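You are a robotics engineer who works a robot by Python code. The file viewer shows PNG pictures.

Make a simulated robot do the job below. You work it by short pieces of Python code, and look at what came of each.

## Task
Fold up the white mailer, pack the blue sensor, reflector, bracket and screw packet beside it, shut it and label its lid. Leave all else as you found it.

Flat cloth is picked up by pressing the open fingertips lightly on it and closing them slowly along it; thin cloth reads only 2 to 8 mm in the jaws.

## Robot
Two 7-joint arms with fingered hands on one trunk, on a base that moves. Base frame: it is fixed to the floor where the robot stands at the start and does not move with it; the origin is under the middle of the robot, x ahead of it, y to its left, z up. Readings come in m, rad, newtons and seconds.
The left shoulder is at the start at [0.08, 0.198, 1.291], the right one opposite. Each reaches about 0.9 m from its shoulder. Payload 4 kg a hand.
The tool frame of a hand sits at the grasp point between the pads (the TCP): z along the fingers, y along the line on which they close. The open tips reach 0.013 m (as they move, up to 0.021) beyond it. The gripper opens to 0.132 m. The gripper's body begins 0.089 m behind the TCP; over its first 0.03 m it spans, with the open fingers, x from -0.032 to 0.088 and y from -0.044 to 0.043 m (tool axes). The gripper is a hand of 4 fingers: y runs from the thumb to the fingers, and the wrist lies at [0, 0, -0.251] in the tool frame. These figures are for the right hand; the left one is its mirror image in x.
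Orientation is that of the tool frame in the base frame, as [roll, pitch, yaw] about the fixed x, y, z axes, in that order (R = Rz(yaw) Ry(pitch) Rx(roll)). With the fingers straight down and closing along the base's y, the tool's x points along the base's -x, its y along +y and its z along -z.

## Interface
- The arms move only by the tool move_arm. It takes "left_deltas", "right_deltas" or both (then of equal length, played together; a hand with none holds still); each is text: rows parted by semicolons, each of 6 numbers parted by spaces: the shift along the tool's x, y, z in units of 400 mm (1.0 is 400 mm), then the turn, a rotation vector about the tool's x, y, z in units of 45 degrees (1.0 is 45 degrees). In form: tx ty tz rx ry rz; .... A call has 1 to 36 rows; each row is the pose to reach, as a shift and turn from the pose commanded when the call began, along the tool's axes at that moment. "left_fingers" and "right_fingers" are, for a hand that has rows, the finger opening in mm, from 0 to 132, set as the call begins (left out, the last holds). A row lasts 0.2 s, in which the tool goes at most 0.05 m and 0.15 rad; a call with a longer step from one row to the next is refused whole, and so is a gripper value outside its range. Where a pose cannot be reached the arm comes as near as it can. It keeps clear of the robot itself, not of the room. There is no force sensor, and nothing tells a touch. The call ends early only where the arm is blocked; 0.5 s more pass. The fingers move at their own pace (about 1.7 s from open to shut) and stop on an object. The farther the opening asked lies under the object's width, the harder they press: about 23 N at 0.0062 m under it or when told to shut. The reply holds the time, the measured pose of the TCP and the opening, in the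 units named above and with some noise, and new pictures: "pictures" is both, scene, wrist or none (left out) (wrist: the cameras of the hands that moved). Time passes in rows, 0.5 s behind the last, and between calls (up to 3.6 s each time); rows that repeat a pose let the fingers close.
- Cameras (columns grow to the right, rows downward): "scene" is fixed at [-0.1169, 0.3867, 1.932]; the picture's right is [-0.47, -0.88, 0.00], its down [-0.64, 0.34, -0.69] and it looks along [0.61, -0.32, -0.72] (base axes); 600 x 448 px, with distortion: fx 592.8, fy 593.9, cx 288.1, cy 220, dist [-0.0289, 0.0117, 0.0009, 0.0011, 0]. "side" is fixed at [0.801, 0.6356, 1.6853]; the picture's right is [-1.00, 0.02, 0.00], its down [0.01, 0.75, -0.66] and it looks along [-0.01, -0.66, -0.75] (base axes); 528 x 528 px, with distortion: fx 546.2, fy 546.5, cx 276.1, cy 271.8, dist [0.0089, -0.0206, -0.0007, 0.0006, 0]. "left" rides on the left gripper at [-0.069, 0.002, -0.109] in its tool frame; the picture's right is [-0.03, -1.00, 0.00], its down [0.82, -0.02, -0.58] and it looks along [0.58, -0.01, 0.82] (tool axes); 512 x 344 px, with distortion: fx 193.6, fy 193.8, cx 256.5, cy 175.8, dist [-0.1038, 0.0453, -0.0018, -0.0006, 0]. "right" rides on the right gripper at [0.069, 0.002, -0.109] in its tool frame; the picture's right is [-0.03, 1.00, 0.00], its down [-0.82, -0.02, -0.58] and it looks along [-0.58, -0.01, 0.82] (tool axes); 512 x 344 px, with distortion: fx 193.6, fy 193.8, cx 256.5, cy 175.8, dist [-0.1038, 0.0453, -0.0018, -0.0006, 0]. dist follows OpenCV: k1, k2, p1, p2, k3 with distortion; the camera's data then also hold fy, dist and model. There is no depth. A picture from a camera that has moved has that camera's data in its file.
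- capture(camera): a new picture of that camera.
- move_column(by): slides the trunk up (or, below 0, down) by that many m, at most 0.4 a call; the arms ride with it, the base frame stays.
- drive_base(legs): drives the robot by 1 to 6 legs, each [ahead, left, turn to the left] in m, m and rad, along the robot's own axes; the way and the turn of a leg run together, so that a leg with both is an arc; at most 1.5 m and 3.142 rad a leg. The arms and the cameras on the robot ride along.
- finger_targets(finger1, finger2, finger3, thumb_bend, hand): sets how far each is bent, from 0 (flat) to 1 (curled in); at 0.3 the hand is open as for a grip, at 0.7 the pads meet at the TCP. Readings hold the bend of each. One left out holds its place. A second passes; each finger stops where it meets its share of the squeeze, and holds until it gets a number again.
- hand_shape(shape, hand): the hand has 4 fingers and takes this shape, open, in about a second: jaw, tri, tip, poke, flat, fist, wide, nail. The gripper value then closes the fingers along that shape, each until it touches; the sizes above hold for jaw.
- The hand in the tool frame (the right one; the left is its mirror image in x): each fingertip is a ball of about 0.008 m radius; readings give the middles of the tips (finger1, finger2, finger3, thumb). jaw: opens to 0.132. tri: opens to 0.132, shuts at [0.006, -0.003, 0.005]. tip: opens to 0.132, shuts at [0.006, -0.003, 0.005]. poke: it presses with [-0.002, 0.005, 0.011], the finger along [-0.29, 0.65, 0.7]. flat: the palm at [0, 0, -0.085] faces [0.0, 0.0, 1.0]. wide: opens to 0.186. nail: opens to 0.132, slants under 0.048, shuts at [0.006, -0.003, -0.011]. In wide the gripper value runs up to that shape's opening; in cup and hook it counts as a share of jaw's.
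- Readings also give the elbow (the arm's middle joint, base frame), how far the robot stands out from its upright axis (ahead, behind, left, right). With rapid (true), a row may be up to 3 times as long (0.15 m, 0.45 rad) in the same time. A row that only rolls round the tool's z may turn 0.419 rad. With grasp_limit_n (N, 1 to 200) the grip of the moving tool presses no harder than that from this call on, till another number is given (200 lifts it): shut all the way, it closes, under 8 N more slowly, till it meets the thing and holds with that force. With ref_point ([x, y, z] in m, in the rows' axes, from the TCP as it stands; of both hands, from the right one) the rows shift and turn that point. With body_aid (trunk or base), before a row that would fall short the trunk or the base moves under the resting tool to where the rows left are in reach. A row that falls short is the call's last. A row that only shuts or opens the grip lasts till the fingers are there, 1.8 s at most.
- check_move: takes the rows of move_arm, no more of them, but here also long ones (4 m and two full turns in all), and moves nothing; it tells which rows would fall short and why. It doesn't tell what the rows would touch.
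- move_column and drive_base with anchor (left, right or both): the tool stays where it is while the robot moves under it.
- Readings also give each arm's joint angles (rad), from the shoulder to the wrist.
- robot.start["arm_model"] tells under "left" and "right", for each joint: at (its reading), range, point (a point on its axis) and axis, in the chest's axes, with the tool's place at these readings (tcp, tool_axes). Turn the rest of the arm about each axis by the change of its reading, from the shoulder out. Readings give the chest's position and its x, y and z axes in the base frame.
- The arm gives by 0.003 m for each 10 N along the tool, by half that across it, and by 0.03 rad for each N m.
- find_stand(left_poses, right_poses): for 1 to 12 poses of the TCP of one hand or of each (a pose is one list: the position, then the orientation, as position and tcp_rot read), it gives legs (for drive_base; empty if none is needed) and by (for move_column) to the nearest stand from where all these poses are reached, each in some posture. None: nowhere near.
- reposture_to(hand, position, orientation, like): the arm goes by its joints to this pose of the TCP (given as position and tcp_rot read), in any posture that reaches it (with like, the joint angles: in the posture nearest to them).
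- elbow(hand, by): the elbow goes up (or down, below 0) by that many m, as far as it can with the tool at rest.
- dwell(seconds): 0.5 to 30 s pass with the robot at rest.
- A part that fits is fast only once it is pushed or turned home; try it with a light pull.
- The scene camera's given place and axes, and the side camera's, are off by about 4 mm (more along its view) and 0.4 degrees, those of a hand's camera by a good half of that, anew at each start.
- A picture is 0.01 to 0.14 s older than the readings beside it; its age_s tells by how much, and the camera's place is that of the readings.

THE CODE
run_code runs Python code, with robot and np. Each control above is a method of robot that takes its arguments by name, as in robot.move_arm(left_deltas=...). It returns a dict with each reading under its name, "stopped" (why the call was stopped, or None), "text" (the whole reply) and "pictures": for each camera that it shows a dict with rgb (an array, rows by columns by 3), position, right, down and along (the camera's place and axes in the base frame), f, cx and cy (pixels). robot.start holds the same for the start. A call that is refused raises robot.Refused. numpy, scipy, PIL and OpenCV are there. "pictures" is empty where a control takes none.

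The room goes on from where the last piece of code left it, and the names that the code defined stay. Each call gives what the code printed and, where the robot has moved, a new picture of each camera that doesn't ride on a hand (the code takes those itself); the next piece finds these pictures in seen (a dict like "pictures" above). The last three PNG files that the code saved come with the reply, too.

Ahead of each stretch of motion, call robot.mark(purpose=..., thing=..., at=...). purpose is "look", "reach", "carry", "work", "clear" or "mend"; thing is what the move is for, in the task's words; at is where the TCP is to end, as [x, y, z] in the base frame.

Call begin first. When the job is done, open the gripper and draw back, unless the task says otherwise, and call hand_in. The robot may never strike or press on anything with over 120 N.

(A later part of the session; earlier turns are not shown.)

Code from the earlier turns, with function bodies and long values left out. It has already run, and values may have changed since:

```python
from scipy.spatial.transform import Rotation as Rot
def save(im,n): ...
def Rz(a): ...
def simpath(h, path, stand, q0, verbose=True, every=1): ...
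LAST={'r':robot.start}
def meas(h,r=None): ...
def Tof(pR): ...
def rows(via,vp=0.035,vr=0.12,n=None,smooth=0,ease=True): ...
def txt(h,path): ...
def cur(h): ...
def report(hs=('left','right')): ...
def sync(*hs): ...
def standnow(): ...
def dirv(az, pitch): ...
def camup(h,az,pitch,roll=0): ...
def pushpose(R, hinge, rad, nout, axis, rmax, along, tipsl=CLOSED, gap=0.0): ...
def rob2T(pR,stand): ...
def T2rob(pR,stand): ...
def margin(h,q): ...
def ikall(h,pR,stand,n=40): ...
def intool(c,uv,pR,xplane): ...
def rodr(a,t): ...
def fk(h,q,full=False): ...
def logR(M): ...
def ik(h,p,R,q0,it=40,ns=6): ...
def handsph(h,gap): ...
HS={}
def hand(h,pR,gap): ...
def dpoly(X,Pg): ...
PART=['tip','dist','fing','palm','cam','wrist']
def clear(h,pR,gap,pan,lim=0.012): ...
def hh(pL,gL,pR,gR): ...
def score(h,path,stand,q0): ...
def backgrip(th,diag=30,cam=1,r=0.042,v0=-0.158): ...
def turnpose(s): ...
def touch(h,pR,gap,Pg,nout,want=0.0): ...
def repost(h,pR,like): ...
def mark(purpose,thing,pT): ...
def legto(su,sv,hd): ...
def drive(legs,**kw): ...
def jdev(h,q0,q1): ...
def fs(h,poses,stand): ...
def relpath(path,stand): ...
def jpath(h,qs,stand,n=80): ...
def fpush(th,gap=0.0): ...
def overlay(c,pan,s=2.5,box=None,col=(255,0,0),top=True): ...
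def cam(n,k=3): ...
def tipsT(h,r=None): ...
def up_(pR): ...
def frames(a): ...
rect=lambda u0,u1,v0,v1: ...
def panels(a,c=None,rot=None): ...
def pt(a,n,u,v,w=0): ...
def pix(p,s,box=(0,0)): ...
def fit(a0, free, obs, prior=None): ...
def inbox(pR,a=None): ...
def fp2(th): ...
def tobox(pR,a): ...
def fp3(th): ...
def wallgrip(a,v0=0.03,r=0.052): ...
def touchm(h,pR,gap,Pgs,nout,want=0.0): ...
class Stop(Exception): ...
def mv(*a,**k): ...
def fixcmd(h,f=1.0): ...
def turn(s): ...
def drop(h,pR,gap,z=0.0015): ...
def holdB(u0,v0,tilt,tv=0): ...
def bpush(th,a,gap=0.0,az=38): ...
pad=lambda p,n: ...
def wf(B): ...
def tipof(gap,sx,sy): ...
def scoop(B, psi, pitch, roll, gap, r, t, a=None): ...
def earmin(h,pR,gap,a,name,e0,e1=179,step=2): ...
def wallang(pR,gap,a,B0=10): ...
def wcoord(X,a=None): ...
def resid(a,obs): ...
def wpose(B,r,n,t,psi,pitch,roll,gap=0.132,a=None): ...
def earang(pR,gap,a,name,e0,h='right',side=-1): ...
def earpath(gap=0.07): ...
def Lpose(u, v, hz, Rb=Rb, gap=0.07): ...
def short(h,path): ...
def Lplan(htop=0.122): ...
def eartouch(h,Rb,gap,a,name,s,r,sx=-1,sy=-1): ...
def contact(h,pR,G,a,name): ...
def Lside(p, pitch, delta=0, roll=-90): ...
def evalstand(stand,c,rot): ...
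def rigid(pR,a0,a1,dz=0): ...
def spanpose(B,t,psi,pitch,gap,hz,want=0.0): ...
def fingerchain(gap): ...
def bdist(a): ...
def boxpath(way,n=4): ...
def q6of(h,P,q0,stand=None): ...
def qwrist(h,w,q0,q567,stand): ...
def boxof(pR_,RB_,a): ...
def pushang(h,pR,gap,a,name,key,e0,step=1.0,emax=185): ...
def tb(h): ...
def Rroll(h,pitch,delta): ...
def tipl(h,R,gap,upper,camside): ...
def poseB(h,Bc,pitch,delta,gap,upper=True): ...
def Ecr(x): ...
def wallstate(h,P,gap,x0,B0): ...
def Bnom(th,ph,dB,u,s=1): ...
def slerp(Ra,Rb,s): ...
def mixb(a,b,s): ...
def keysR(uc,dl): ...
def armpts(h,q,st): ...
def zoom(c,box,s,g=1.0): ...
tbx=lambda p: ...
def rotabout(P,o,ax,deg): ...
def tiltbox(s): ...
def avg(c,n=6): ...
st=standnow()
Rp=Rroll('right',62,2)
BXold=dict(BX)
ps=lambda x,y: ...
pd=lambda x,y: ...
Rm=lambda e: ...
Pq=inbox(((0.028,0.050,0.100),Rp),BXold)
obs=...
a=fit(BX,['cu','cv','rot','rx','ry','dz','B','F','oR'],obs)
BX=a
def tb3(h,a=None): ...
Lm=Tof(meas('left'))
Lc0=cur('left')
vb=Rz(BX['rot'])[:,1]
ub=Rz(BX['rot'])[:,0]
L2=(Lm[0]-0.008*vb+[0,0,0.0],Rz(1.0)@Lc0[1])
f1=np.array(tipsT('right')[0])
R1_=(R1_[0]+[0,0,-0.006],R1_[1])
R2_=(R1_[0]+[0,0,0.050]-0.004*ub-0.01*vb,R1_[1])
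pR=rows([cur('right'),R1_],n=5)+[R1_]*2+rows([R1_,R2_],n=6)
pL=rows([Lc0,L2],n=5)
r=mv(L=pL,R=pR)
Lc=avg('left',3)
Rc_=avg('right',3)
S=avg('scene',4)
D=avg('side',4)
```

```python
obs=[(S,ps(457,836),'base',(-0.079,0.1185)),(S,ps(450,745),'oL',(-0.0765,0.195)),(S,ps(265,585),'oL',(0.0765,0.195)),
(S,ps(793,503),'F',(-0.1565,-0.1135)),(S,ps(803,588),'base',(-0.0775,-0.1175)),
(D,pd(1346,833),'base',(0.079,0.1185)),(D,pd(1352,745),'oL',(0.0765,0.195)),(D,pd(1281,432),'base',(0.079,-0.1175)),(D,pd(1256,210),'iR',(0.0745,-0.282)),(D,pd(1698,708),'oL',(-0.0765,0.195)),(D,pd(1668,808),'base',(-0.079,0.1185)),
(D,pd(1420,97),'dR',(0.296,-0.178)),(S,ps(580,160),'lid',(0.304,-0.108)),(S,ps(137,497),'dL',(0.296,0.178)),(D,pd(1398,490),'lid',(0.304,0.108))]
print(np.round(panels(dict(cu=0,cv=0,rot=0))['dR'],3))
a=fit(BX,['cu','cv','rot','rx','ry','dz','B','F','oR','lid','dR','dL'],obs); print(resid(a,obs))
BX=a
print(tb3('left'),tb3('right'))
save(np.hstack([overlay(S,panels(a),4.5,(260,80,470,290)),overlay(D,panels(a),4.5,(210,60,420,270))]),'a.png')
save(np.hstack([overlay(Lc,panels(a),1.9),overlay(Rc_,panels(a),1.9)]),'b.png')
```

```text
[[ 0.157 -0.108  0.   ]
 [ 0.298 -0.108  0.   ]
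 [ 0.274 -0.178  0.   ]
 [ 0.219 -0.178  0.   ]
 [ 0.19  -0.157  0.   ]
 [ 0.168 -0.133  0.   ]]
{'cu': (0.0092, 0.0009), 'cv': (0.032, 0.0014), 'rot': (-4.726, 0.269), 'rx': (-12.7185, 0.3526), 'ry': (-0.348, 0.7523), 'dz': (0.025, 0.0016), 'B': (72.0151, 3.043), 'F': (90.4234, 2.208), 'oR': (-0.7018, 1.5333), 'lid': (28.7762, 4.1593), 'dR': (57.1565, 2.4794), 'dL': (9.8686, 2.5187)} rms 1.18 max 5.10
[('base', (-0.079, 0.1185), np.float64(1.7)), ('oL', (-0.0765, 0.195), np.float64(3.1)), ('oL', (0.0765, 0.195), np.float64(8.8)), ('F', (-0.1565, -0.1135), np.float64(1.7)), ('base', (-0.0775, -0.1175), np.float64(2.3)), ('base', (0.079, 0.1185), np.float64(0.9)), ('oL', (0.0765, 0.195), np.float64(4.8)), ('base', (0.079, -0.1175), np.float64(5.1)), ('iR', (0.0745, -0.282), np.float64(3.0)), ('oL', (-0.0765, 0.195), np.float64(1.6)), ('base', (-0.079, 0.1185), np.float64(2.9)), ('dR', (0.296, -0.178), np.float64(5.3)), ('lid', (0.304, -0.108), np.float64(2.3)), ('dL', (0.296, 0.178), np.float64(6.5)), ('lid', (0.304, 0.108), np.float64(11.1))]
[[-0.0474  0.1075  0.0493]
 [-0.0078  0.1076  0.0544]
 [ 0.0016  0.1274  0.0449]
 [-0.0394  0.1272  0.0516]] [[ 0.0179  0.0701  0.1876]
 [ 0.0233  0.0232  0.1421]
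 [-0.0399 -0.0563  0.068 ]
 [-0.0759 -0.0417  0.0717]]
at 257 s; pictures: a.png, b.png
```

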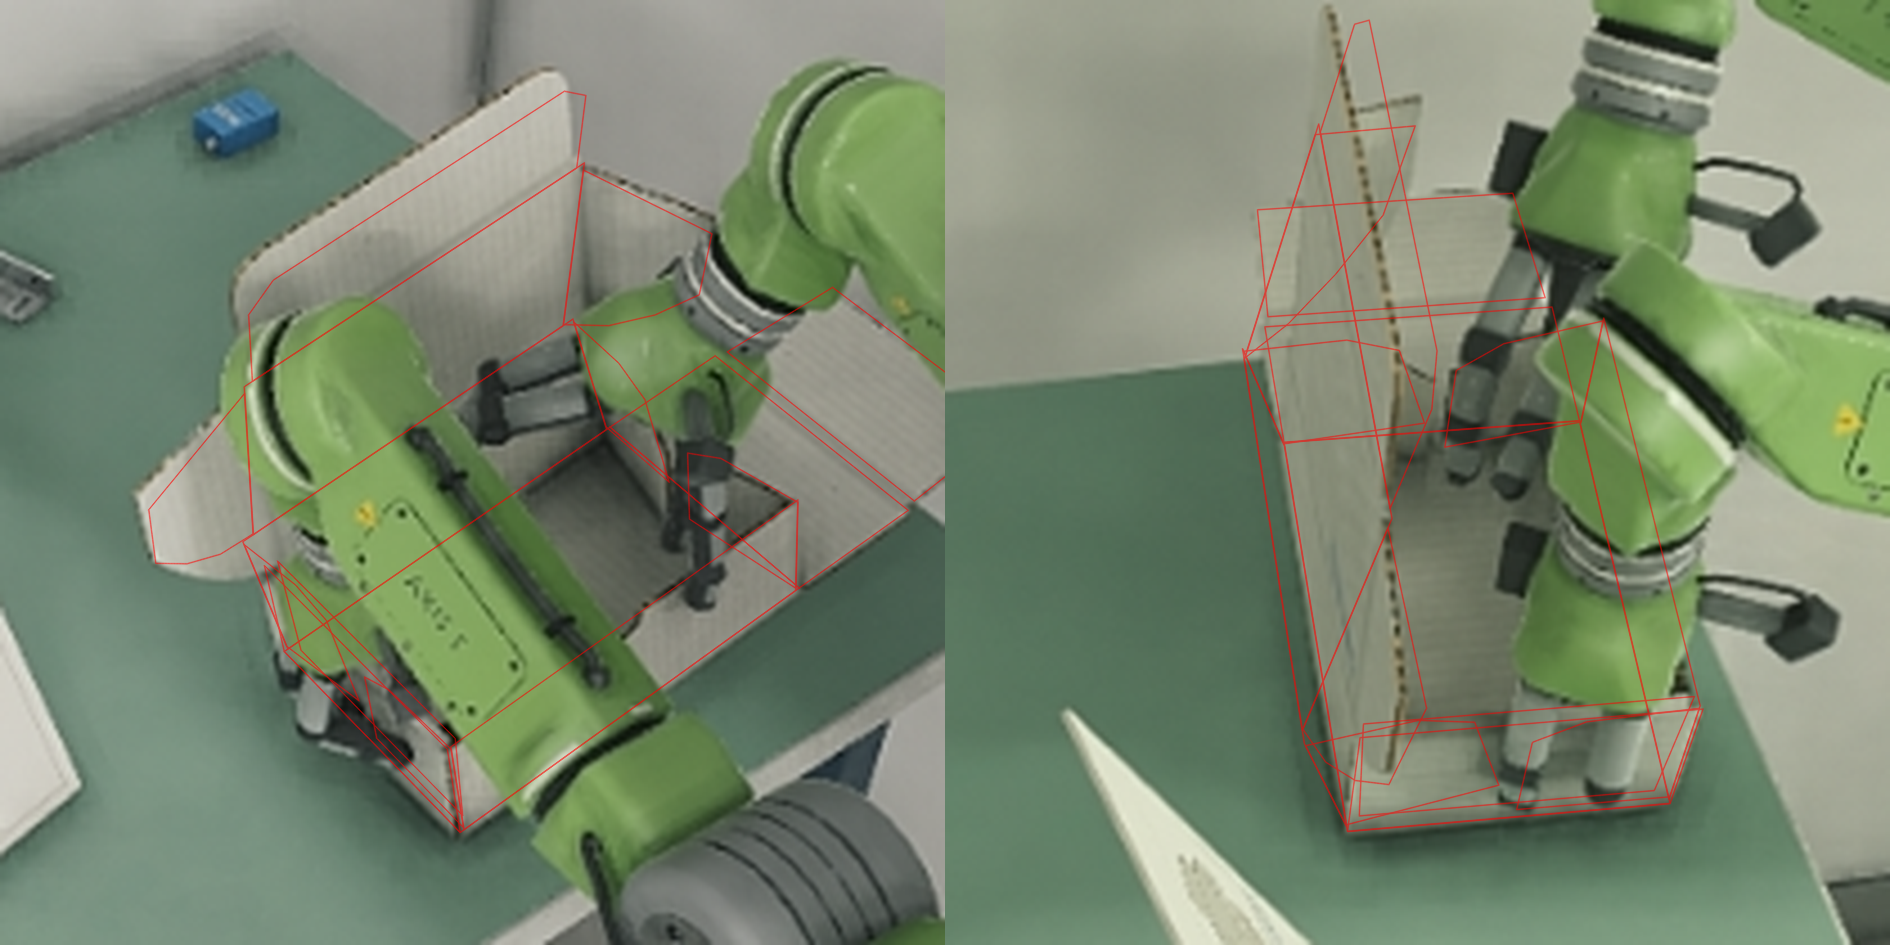

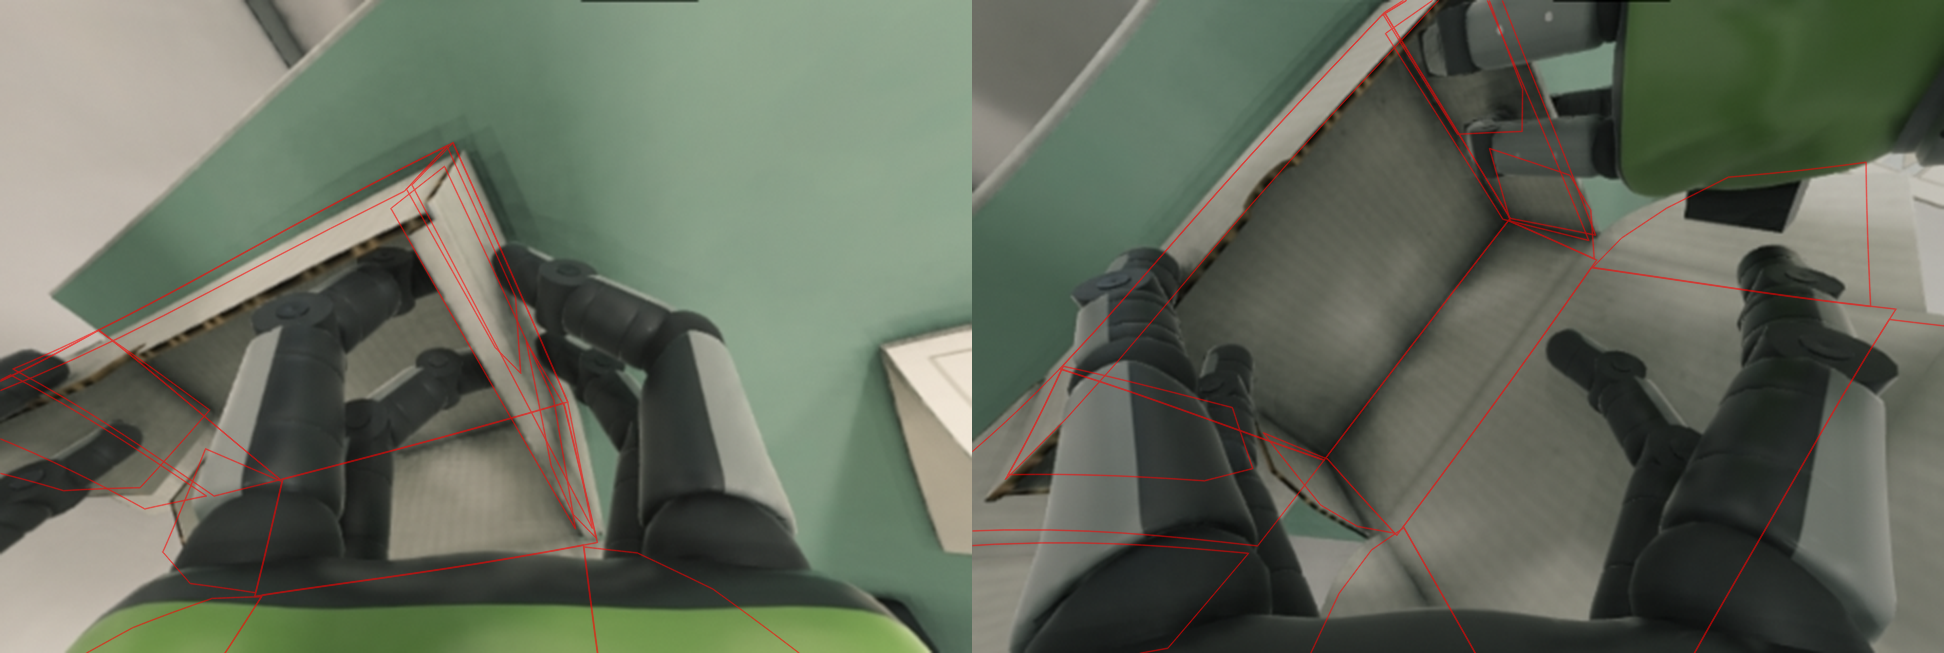

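```python
print(PART)
Lm=Tof(meas('left')); Rmm=Tof(meas('right'))
pr=lambda x,y:pix((x-972,y),1.9)
def totool(X,pR): return np.round(pR[1].T@(X-pR[0]),4)
# project candidate block corners for both hands
def blk(h,pR,x0,x1,y,z0,z1):
    s=1 if h=='right' else -1
    C=lambda x,yy,z:pR[0]+pR[1]@np.array([s*x,yy,z])
    return {h+'a':np.array([C(x1,-y,z0),C(x1,y,z0),C(x1,y,z1),C(x1,-y,z1)]),h+'b':np.array([C(x0,-y,z0),C(x0,y,z0),C(x1,y,z0),C(x1,-y,z0)]),h+'c':np.array([C(x0,-y,z1),C(x0,y,z1),C(x1,y,z1),C(x1,-y,z1)])}
Bk={**blk('left',Lm,-0.03,-0.048,0.015,-0.125,-0.16),**blk('right',Rmm,-0.03,-0.048,0.015,-0.125,-0.16)}
save(np.hstack([overlay(D,Bk,7,(320,70,420,210)),overlay(Rc_,Bk,7,(330,0,470,140))]),'a.png')
```

```text
['tip', 'dist', 'fing', 'palm', 'cam', 'wrist']
at 257 s; pictures: a.png
```

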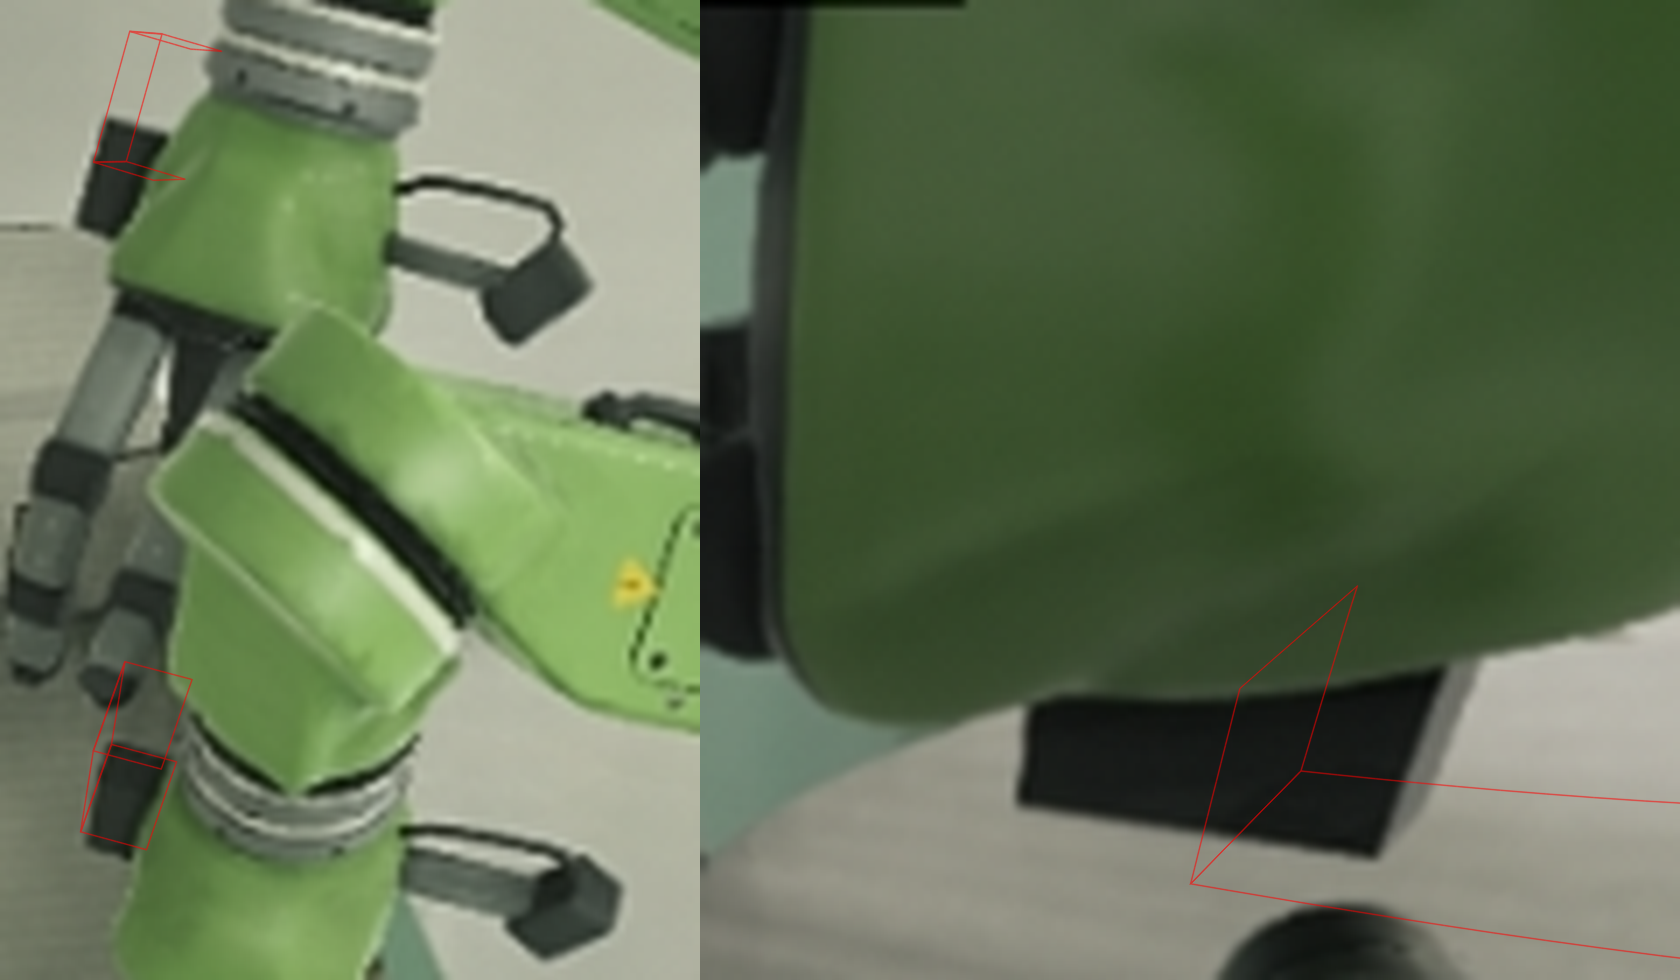

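```python
_hs=handsph
def handsph(h,gap):
    S_=_hs(h,gap); s=1 if h=='right' else -1
    return np.vstack([S_,[[-0.033*s,y,z,0.012,3] for y in (-0.005,0.005) for z in (-0.121,-0.131)]])
HS.clear()
BX.update(B=90,lid=3,dL=3,dR=45)
Fb=frames(BX)['base']; o=Fb[0]@[0,0.1185,-0.002]+Fb[1]; ax=Fb[0][:,0]
Lq=rotabout(cur('left'),o,ax,11.0); print(np.round(Lq[0],4),np.round(Lq[1],3))
Lq=(np.array([Lq[0][0],Lq[0][1],0.0485]),Lq[1])
Rq=(cur('right')[0]+[-0.008,-0.025,0.016],cur('right')[1])
print(short('left',rows([cur('left'),Lq],n=6)),hh(Lq,0.006,Rq,0.17))
simpath('left',[Lq],st,np.array(LAST['r']['left_joint angles']))
mark('mend','mailer, set flat again',Lq[0])
r=mv(L=rows([cur('left'),Lq],n=7),R=rows([cur('right'),Rq],n=5))
print(r['left_bend'],r['right_bend'])
def look(n=3):
    global Lc,Rc_,S,D
    Lc=avg('left',n);Rc_=avg('right',n);S=avg('scene',n);D=avg('side',n)
def show(sb=(260,80,470,290),db=(210,60,420,270),pan=None,s=4.5):
    f=(lambda c,b,s,g=1:overlay(c,pan,s,b)) if pan else zoom
    save(np.hstack([f(S,sb,s),f(D,db,s)]),'a.png'); save(np.hstack([f(Lc,(0,0,512,344),1.9,1.2),f(Rc_,(0,0,512,344),1.9,1.3)]),'b.png')
look();show()
```

```text
[-0.0091  0.1431  0.05  ] [[ 0.859 -0.511 -0.027]
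 [-0.512 -0.858 -0.048]
 [ 0.001  0.055 -0.998]]
every row is in reach wrist-tip 2
0 [-0.009  0.143  0.048] e0.0000 [ 0.15  0.04  1.18  0.68  1.01 -2.46 -0.93] elb [-0.3   0.22  0.24] wr [-0.    0.16  0.3 ]
TEXT ["left joints allow a turn about the tool's z of: [2.443, -4.189]", "right joints allow a turn about the tool's z of: [2.967, -3.142]"]
rows 7 clock 258.7
left T [-0.0063  0.145   0.0484] err mm [ 2.8  1.9 -0.1] deg [0.1 0.3 0. ] open 0.0203 q [0.143, 0.021, 1.22, 0.644, 0.995, -2.442, -0.939]
right T [-0.0089  0.0395  0.1603] err mm [ 0.6 -1.7  0.3] deg [-0.2 -0.   0.2] open 0.1775 q [-0.487, 0.565, 0.442, 1.211, 1.141, -2.283, 0.209]
[0.68, 0.76, 0.61, 0.66] [0.11, 0.5, 0.2, 0.0]
at 259 s; pictures: scene, side, a.png, b.png
```

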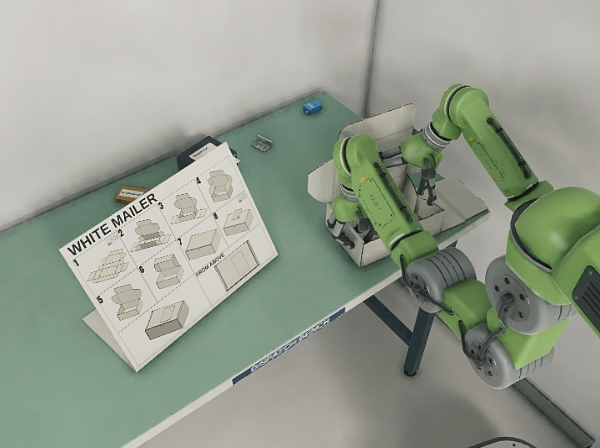

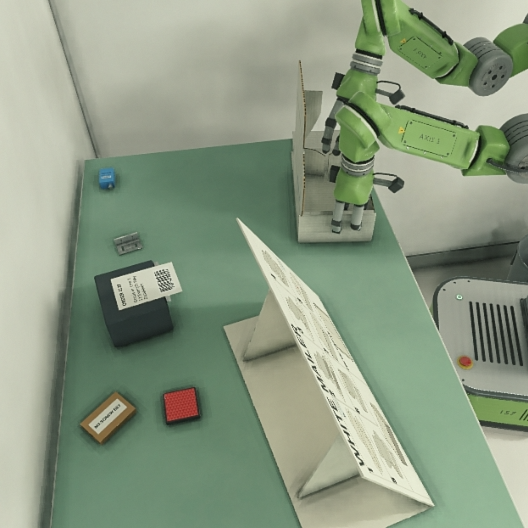

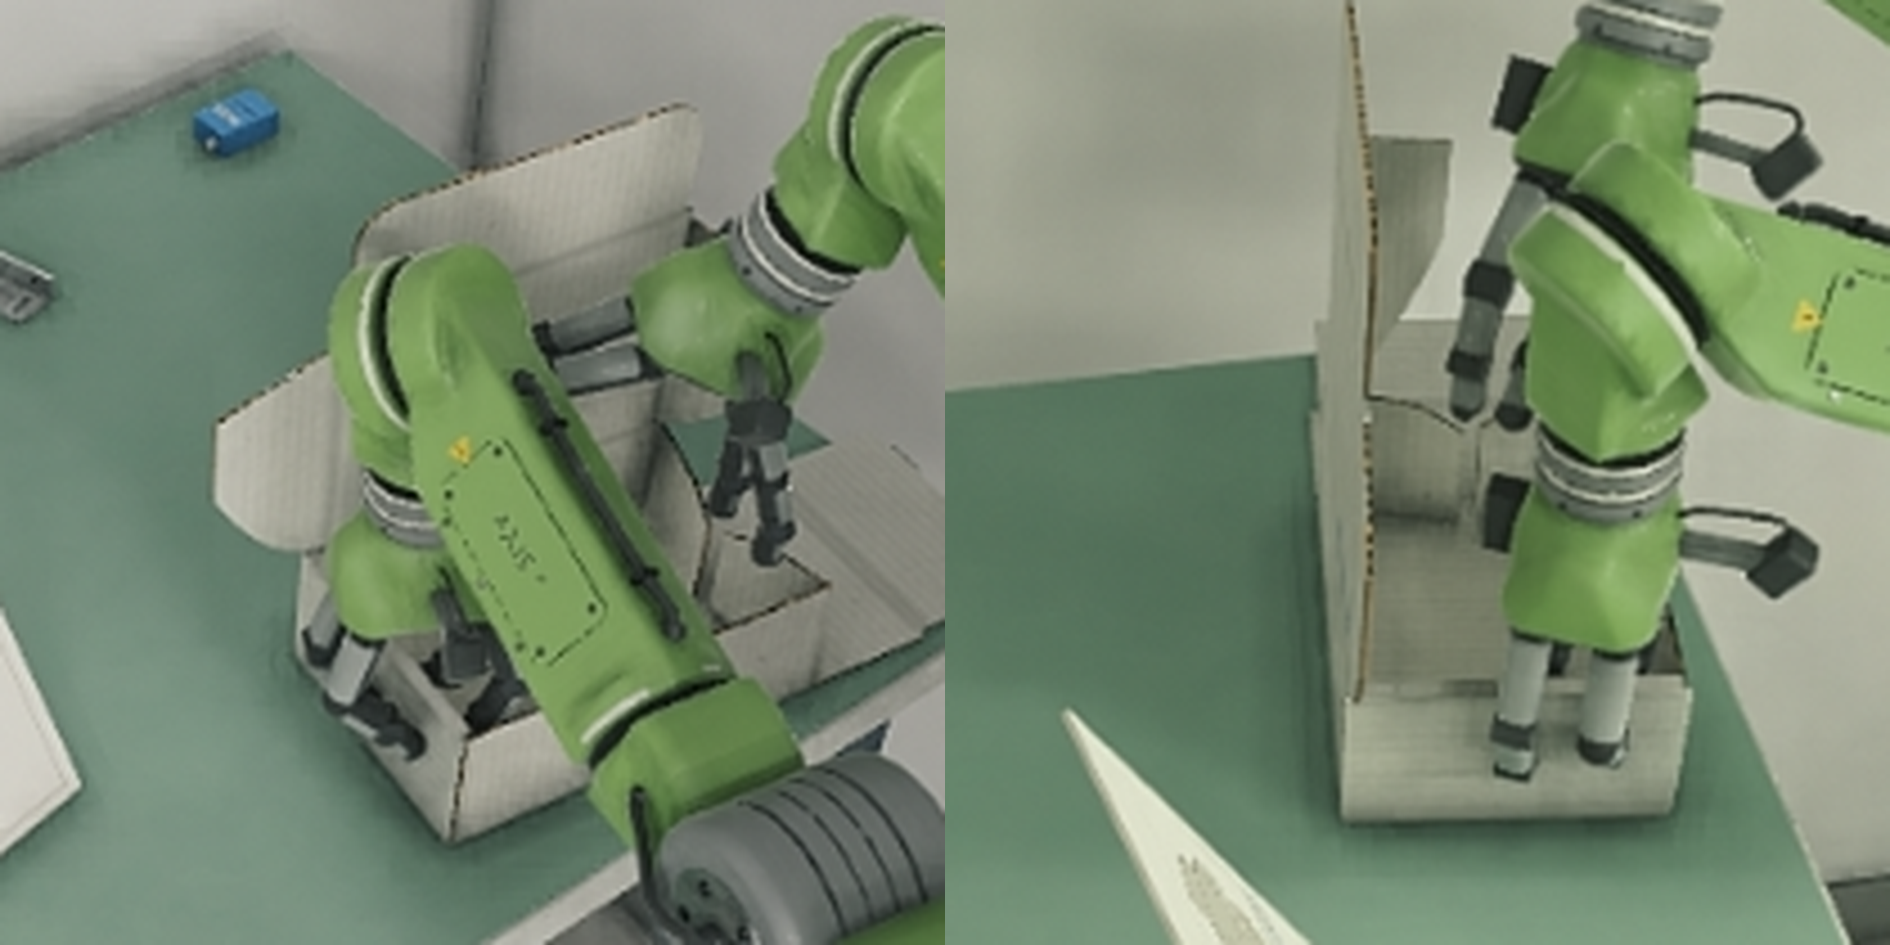

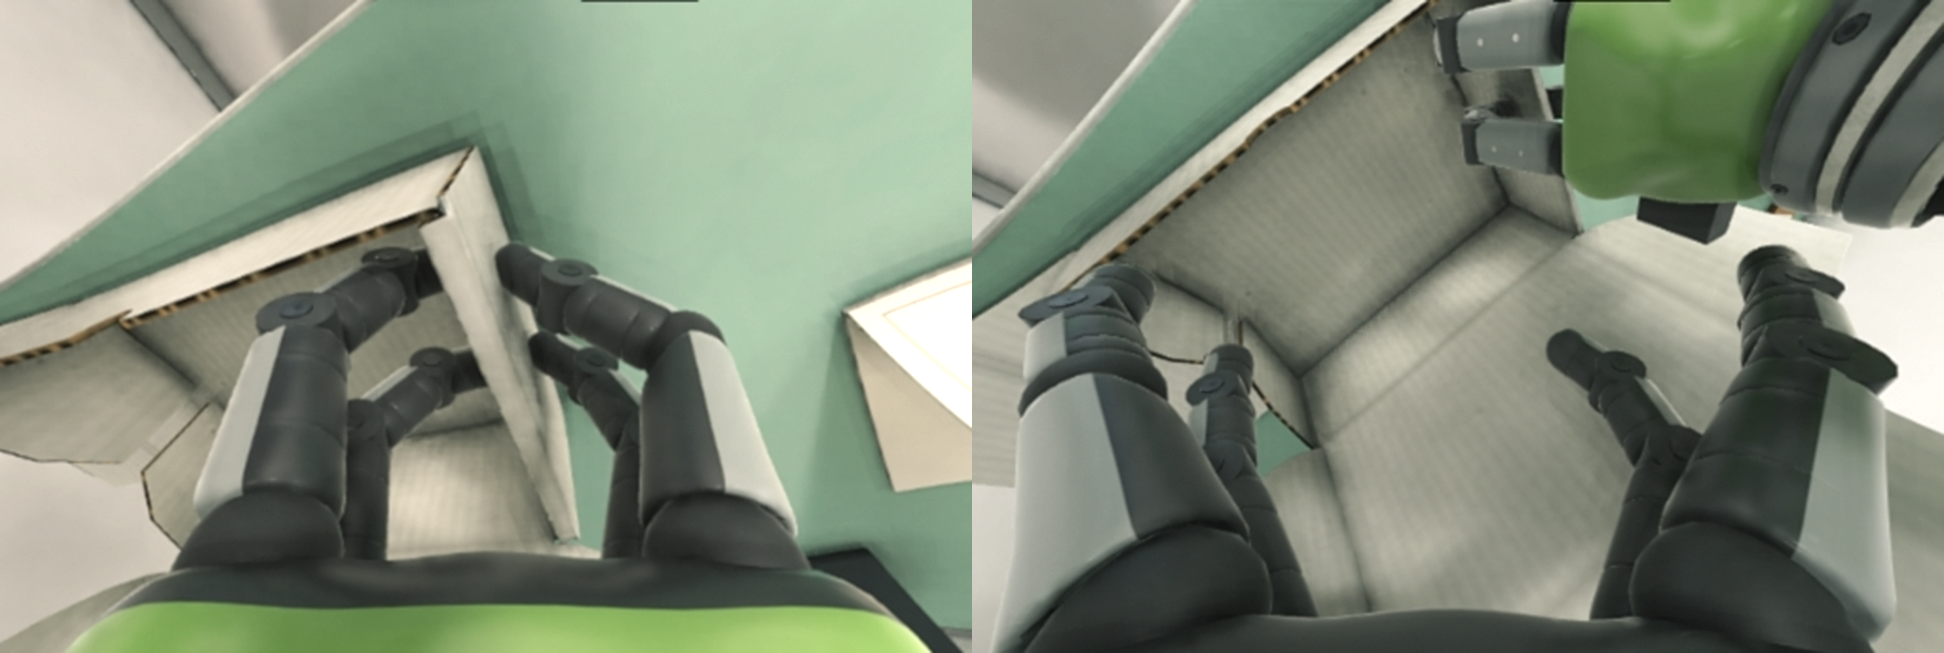

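```python
pl=lambda x,y:pix((x,y),1.9)
obs=[(S,ps(452,840),'base',(-0.079,0.1185)),(S,ps(463,738),'oL',(-0.0765,0.195)),(S,ps(297,650),'base',(0.079,0.1185)),
(S,ps(828,585),'F',(-0.1565,-0.1135)),(S,ps(818,680),'base',(-0.0775,-0.1175)),
(D,pd(1342,820),'base',(0.079,0.1185)),(D,pd(1345,700),'oL',(0.0765,0.195)),(D,pd(1316,322),'iR',(0.0745,-0.282)),(D,pd(1691,687),'oL',(-0.0765,0.195)),(D,pd(1674,813),'base',(-0.079,0.1185)),
(D,pd(1451,141),'dR',(0.274,-0.178)),(S,ps(690,208),'lid',(0.298,-0.108)),(S,ps(217,422),'dL',(0.274,0.178)),(D,pd(1368,412),'lid',(0.298,0.108)),(S,ps(664,424),'B',(0.1565,-0.1115)),(D,pd(1368,397),'B',(0.1565,-0.1115)),
(Lc,pl(474,147),'base',(-0.079,0.1185)),(Lc,pl(578,538),'oL',(0.0765,0.197)),(Rc_,pr(1578,236),'oL',(0.0765,0.195)),(Rc_,pr(1313,447),'B',(0.1565,-0.1115)),(Rc_,pr(1302,376),'base',(0.076,-0.112))]
a=fit(BX,['cu','cv','rot','rx','ry','dz','B','F','oR','lid','dR','dL'],obs); print(resid(a,obs))
BX=a
print(tb3('left'),tb3('right'))
show(pan=panels(a))
```

```text
{'cu': (-0.0015, 0.0007), 'cv': (0.0302, 0.0007), 'rot': (-10.7505, 0.229), 'rx': (0.1156, 0.2776), 'ry': (0.2807, 0.5244), 'dz': (0.0001, 0.0009), 'B': (98.8999, 1.0732), 'F': (87.8494, 2.1376), 'oR': (0.1038, 1.2059), 'lid': (-11.969, 1.7564), 'dR': (54.0187, 2.9633), 'dL': (2.7722, 2.8079)} rms 1.10 max 3.49
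[('base', (-0.079, 0.1185), np.float64(3.9)), ('oL', (-0.0765, 0.195), np.float64(3.7)), ('base', (0.079, 0.1185), np.float64(5.5)), ('F', (-0.1565, -0.1135), np.float64(2.1)), ('base', (-0.0775, -0.1175), np.float64(6.3)), ('base', (0.079, 0.1185), np.float64(1.9)), ('oL', (0.0765, 0.195), np.float64(2.1)), ('iR', (0.0745, -0.282), np.float64(0.2)), ('oL', (-0.0765, 0.195), np.float64(1.9)), ('base', (-0.079, 0.1185), np.float64(0.6)), ('dR', (0.274, -0.178), np.float64(5.4)), ('lid', (0.298, -0.108), np.float64(2.7)), ('dL', (0.274, 0.178), np.float64(0.3)), ('lid', (0.298, 0.108), np.float64(4.6)), ('B', (0.1565, -0.1115), np.float64(1.3)), ('B', (0.1565, -0.1115), np.float64(10.6)), ('base', (-0.079, 0.1185), np.float64(4.5)), ('oL', (0.0765, 0.197), np.float64(4.1)), ('oL', (0.0765, 0.195), np.float64(3.0)), ('B', (0.1565, -0.1115), np.float64(4.4)), ('base', (0.076, -0.112), np.float64(0.1))]
[[-0.0472  0.1066  0.0456]
 [-0.0086  0.1064  0.0519]
 [-0.003   0.1265  0.0421]
 [-0.0415  0.1262  0.0469]] [[ 0.0113  0.0876  0.2092]
 [ 0.0232  0.0326  0.1754]
 [-0.0287 -0.0676  0.12  ]
 [-0.0691 -0.0638  0.1226]]
at 259 s; pictures: a.png, b.png
```

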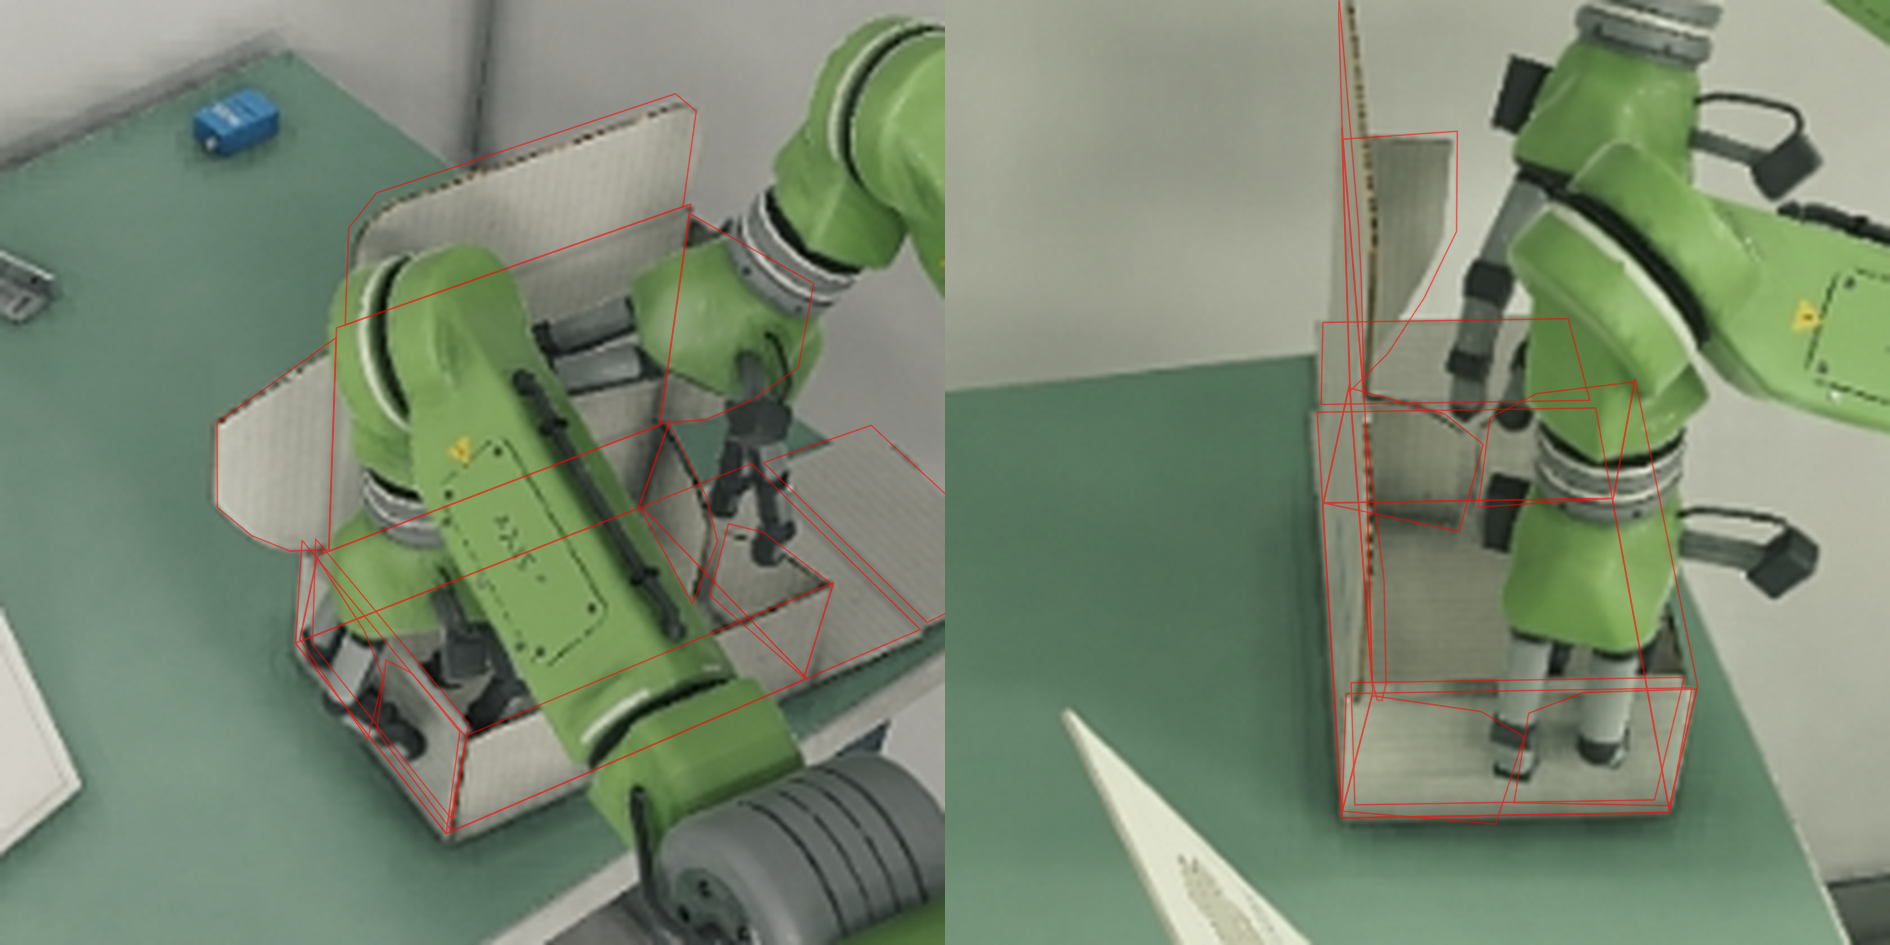

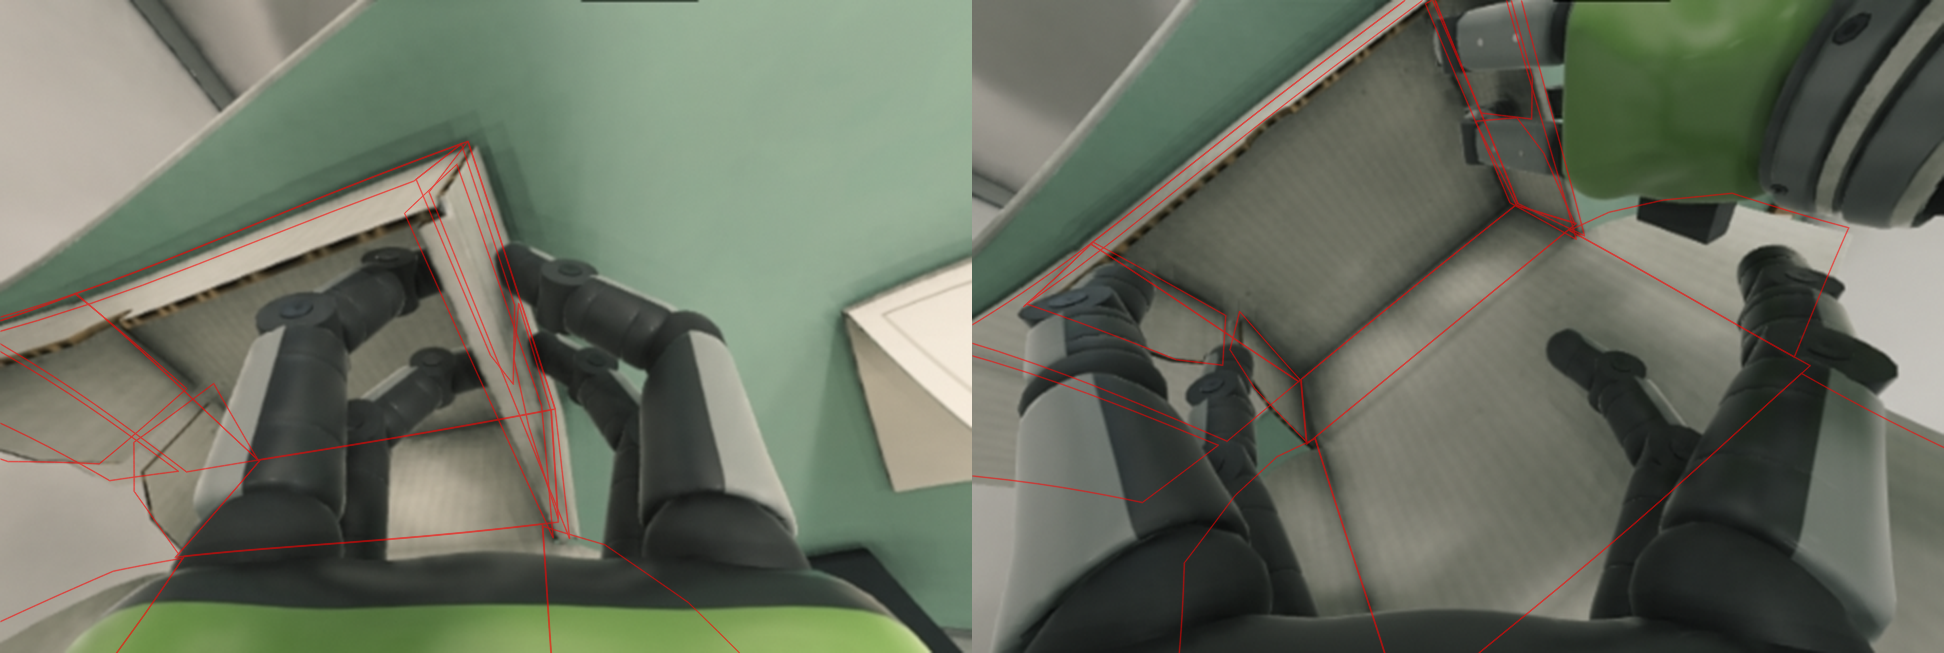

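```python
BX.update(B=90,lid=0,rx=0,ry=0,dz=0,F=90,dR=52,oR=0,iR=0)
pan=panels(BX); Lm=Tof(meas('left'))
qR=np.array(LAST['r']['right_joint angles'])
def hhv(pL,gL,pR,gR):
    X,r,k=hand('left',pL,gL);Y,s,m=hand('right',pR,gR); return (np.linalg.norm(X[:,None]-Y[None],axis=2)-r[:,None]-s[None]).min()
def dmin(h,pR,g,polys):
    X,r,k=hand(h,pR,g); return min((dpoly(X,P)-r).min() for P in polys)
res=[]
for uc in (0.03,0.04,0.05):
  for pit in (40,50,60,70):
    for az in (-25,-15,0,10):
      for de in (0,4):
        R_=Rz(az)@Rroll('right',pit,de)
        tl=[R_@np.array([x,y,0.005]) for x in (0.018,-0.018) for y in (0.008,-0.008)]
        lo=sorted(tl,key=lambda t:t[2])[:2]; m=np.mean(lo,0)
        p=inbox((np.array([uc,0.1125,0.081+0.008])-m,R_))
        q_,e=ik('right',*T2rob(p,st),qR)
        res.append((round(hhv(Lm,0.006,p,0.0)*1000),round(dmin('right',p,0.0,[pan['lid'],pan['tuck'],pan['B']])*1000),round(e,4),uc,pit,az,de,np.round(q_[[3,5]],2)))
res.sort(key=lambda r:-min(r[0],r[1]))
for r_ in res[:25]: print(r_)
```

```text
(0, 0, np.float64(0.0), 0.05, 40, -15, 0, array([ 0.76, -1.46]))
(-5, 1, np.float64(0.0), 0.05, 40, -25, 0, array([ 0.95, -1.4 ]))
(-5, 2, np.float64(0.0), 0.05, 40, -15, 4, array([ 0.88, -1.43]))
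(-6, 1, np.float64(0.0), 0.04, 40, 0, 4, array([ 0.55, -1.52]))
(-6, 0, np.float64(0.0), 0.05, 50, -15, 0, array([ 0.65, -1.53]))
(-8, 10, np.float64(0.0), 0.04, 40, -15, 0, array([ 0.84, -1.5 ]))
(2, -9, np.float64(0.0008), 0.05, 40, 0, 4, array([ 0.35, -1.41]))
(-9, 2, np.float64(0.0), 0.05, 50, -15, 4, array([ 0.78, -1.53]))
(-3, -9, np.float64(0.004), 0.05, 50, 0, 4, array([ 0.41, -1.48]))
(-5, -9, np.float64(0.0216), 0.05, 60, 0, 4, array([ 0.34, -1.5 ]))
(-10, 0, np.float64(0.0), 0.03, 40, 0, 0, array([ 0.4 , -1.54]))
(-10, 1, np.float64(0.0), 0.05, 40, -25, 4, array([ 1.03, -1.36]))
(-11, 11, np.float64(0.0), 0.03, 40, 0, 4, array([ 0.67, -1.58]))
(-3, -11, np.float64(0.0073), 0.04, 40, 0, 0, array([ 0.45, -1.48]))
(-11, 9, np.float64(0.0), 0.04, 50, -15, 0, array([ 0.73, -1.58]))
(-8, -11, np.float64(0.0138), 0.04, 50, 0, 0, array([ 0.29, -1.48]))
(-10, -11, np.float64(0.0226), 0.04, 60, 0, 0, array([ 0.21, -1.48]))
(-12, 12, np.float64(0.0), 0.04, 40, -15, 4, array([ 0.94, -1.46]))
(-12, 1, np.float64(0.0), 0.04, 50, 0, 4, array([ 0.5 , -1.56]))
(-13, 10, np.float64(0.0), 0.04, 40, -25, 0, array([ 1.01, -1.42]))
(-13, 7, np.float64(0.0), 0.04, 60, -15, 0, array([ 0.53, -1.59]))
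(-14, 20, np.float64(0.0), 0.03, 40, -15, 0, array([ 0.9 , -1.53]))
(-14, 21, np.float64(0.0), 0.03, 40, -15, 4, array([ 1.  , -1.49]))
(-14, 1, np.float64(0.0026), 0.04, 60, 0, 4, array([ 0.43, -1.56]))
(-15, 8, np.float64(0.0), 0.04, 50, -25, 0, array([ 0.89, -1.55]))
at 259 s; pictures: none, as the robot has not moved
```

```python
res=[]
ubx=Rz(BX['rot'])[:,0]
for lp in (0,6):
 Lt=rotabout(Lm,Lm[0],ubx,-lp)
 for uc in (0.03,0.04,0.05,0.06):
  for pit in (25,32,40,48):
    for az in (-40,-30,-20,-10,0):
      for de in (-10,0,10):
        R_=Rz(az)@Rroll('right',pit,0)@Rz(de)
        tl=[R_@np.array([x,y,0.005]) for x in (0.018,-0.018) for y in (0.008,-0.008)]
        lo=[t for t in tl]; lo=sorted(tl,key=lambda t:t[2])[:2]; m=max(lo,key=lambda t:t[1])
        p=inbox((np.array([uc,0.1135,0.081+0.008])-m,R_))
        d1=round(hhv(Lt,0.006,p,0.0)*1000); d2=round(dmin('right',p,0.0,[pan['lid'],pan['tuck'],pan['B'],pan['dR']])*1000)
        if min(d1,d2)>3:
            q_,e=ik('right',*T2rob(p,st),qR)
            res.append((d1,d2,round(e,4),lp,uc,pit,az,de,np.round(q_[[3,5]],2),np.round(np.array(lo)-m+[uc,0.1135,0.089],3).tolist()))
res.sort(key=lambda r:-min(r[0],r[1]))
for r_ in res[:30]: print(r_)
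print(np.round(fingerchain(0.0),4))
```

```text
(4, 5, np.float64(0.0), 6, 0.03, 25, -30, 0, array([ 1.14, -1.13]), [[0.061, 0.096, 0.089], [0.03, 0.114, 0.089]])
(5, 4, np.float64(0.0), 6, 0.03, 32, -30, 0, array([ 1.12, -1.25]), [[0.061, 0.096, 0.089], [0.03, 0.114, 0.089]])
(4, 5, np.float64(0.0), 6, 0.03, 32, -20, -10, array([ 0.96, -1.36]), [[0.03, 0.114, 0.089], [0.064, 0.104, 0.094]])
(7, 4, np.float64(0.0), 6, 0.03, 32, -10, -10, array([ 0.69, -1.45]), [[0.03, 0.114, 0.089], [0.065, 0.111, 0.094]])
[[ 0.028  -0.097 ]
 [ 0.037  -0.047 ]
 [ 0.0212 -0.0138]
 [ 0.008   0.005 ]]
at 259 s; pictures: none, as the robot has not moved
```

```python
mark('mend','mailer, lined up with the left hand again',Lm[0])
r=LAST['r']=robot.finger_targets(finger2=0.63,finger3=0.685,hand='left')
print(r['clock'],r['left_bend'],r['left_fingertips'],r['stopped'])
look();show()
```

```text
259.6 [0.69, 0.64, 0.64, 0.66] [[-0.0176, 0.0121, 0.003], [0.018, 0.0191, 0.0043], [0.0182, -0.0162, 0.0075], [-0.0176, -0.008, -0.0001]] None
at 260 s; pictures: scene, side, a.png, b.png
```

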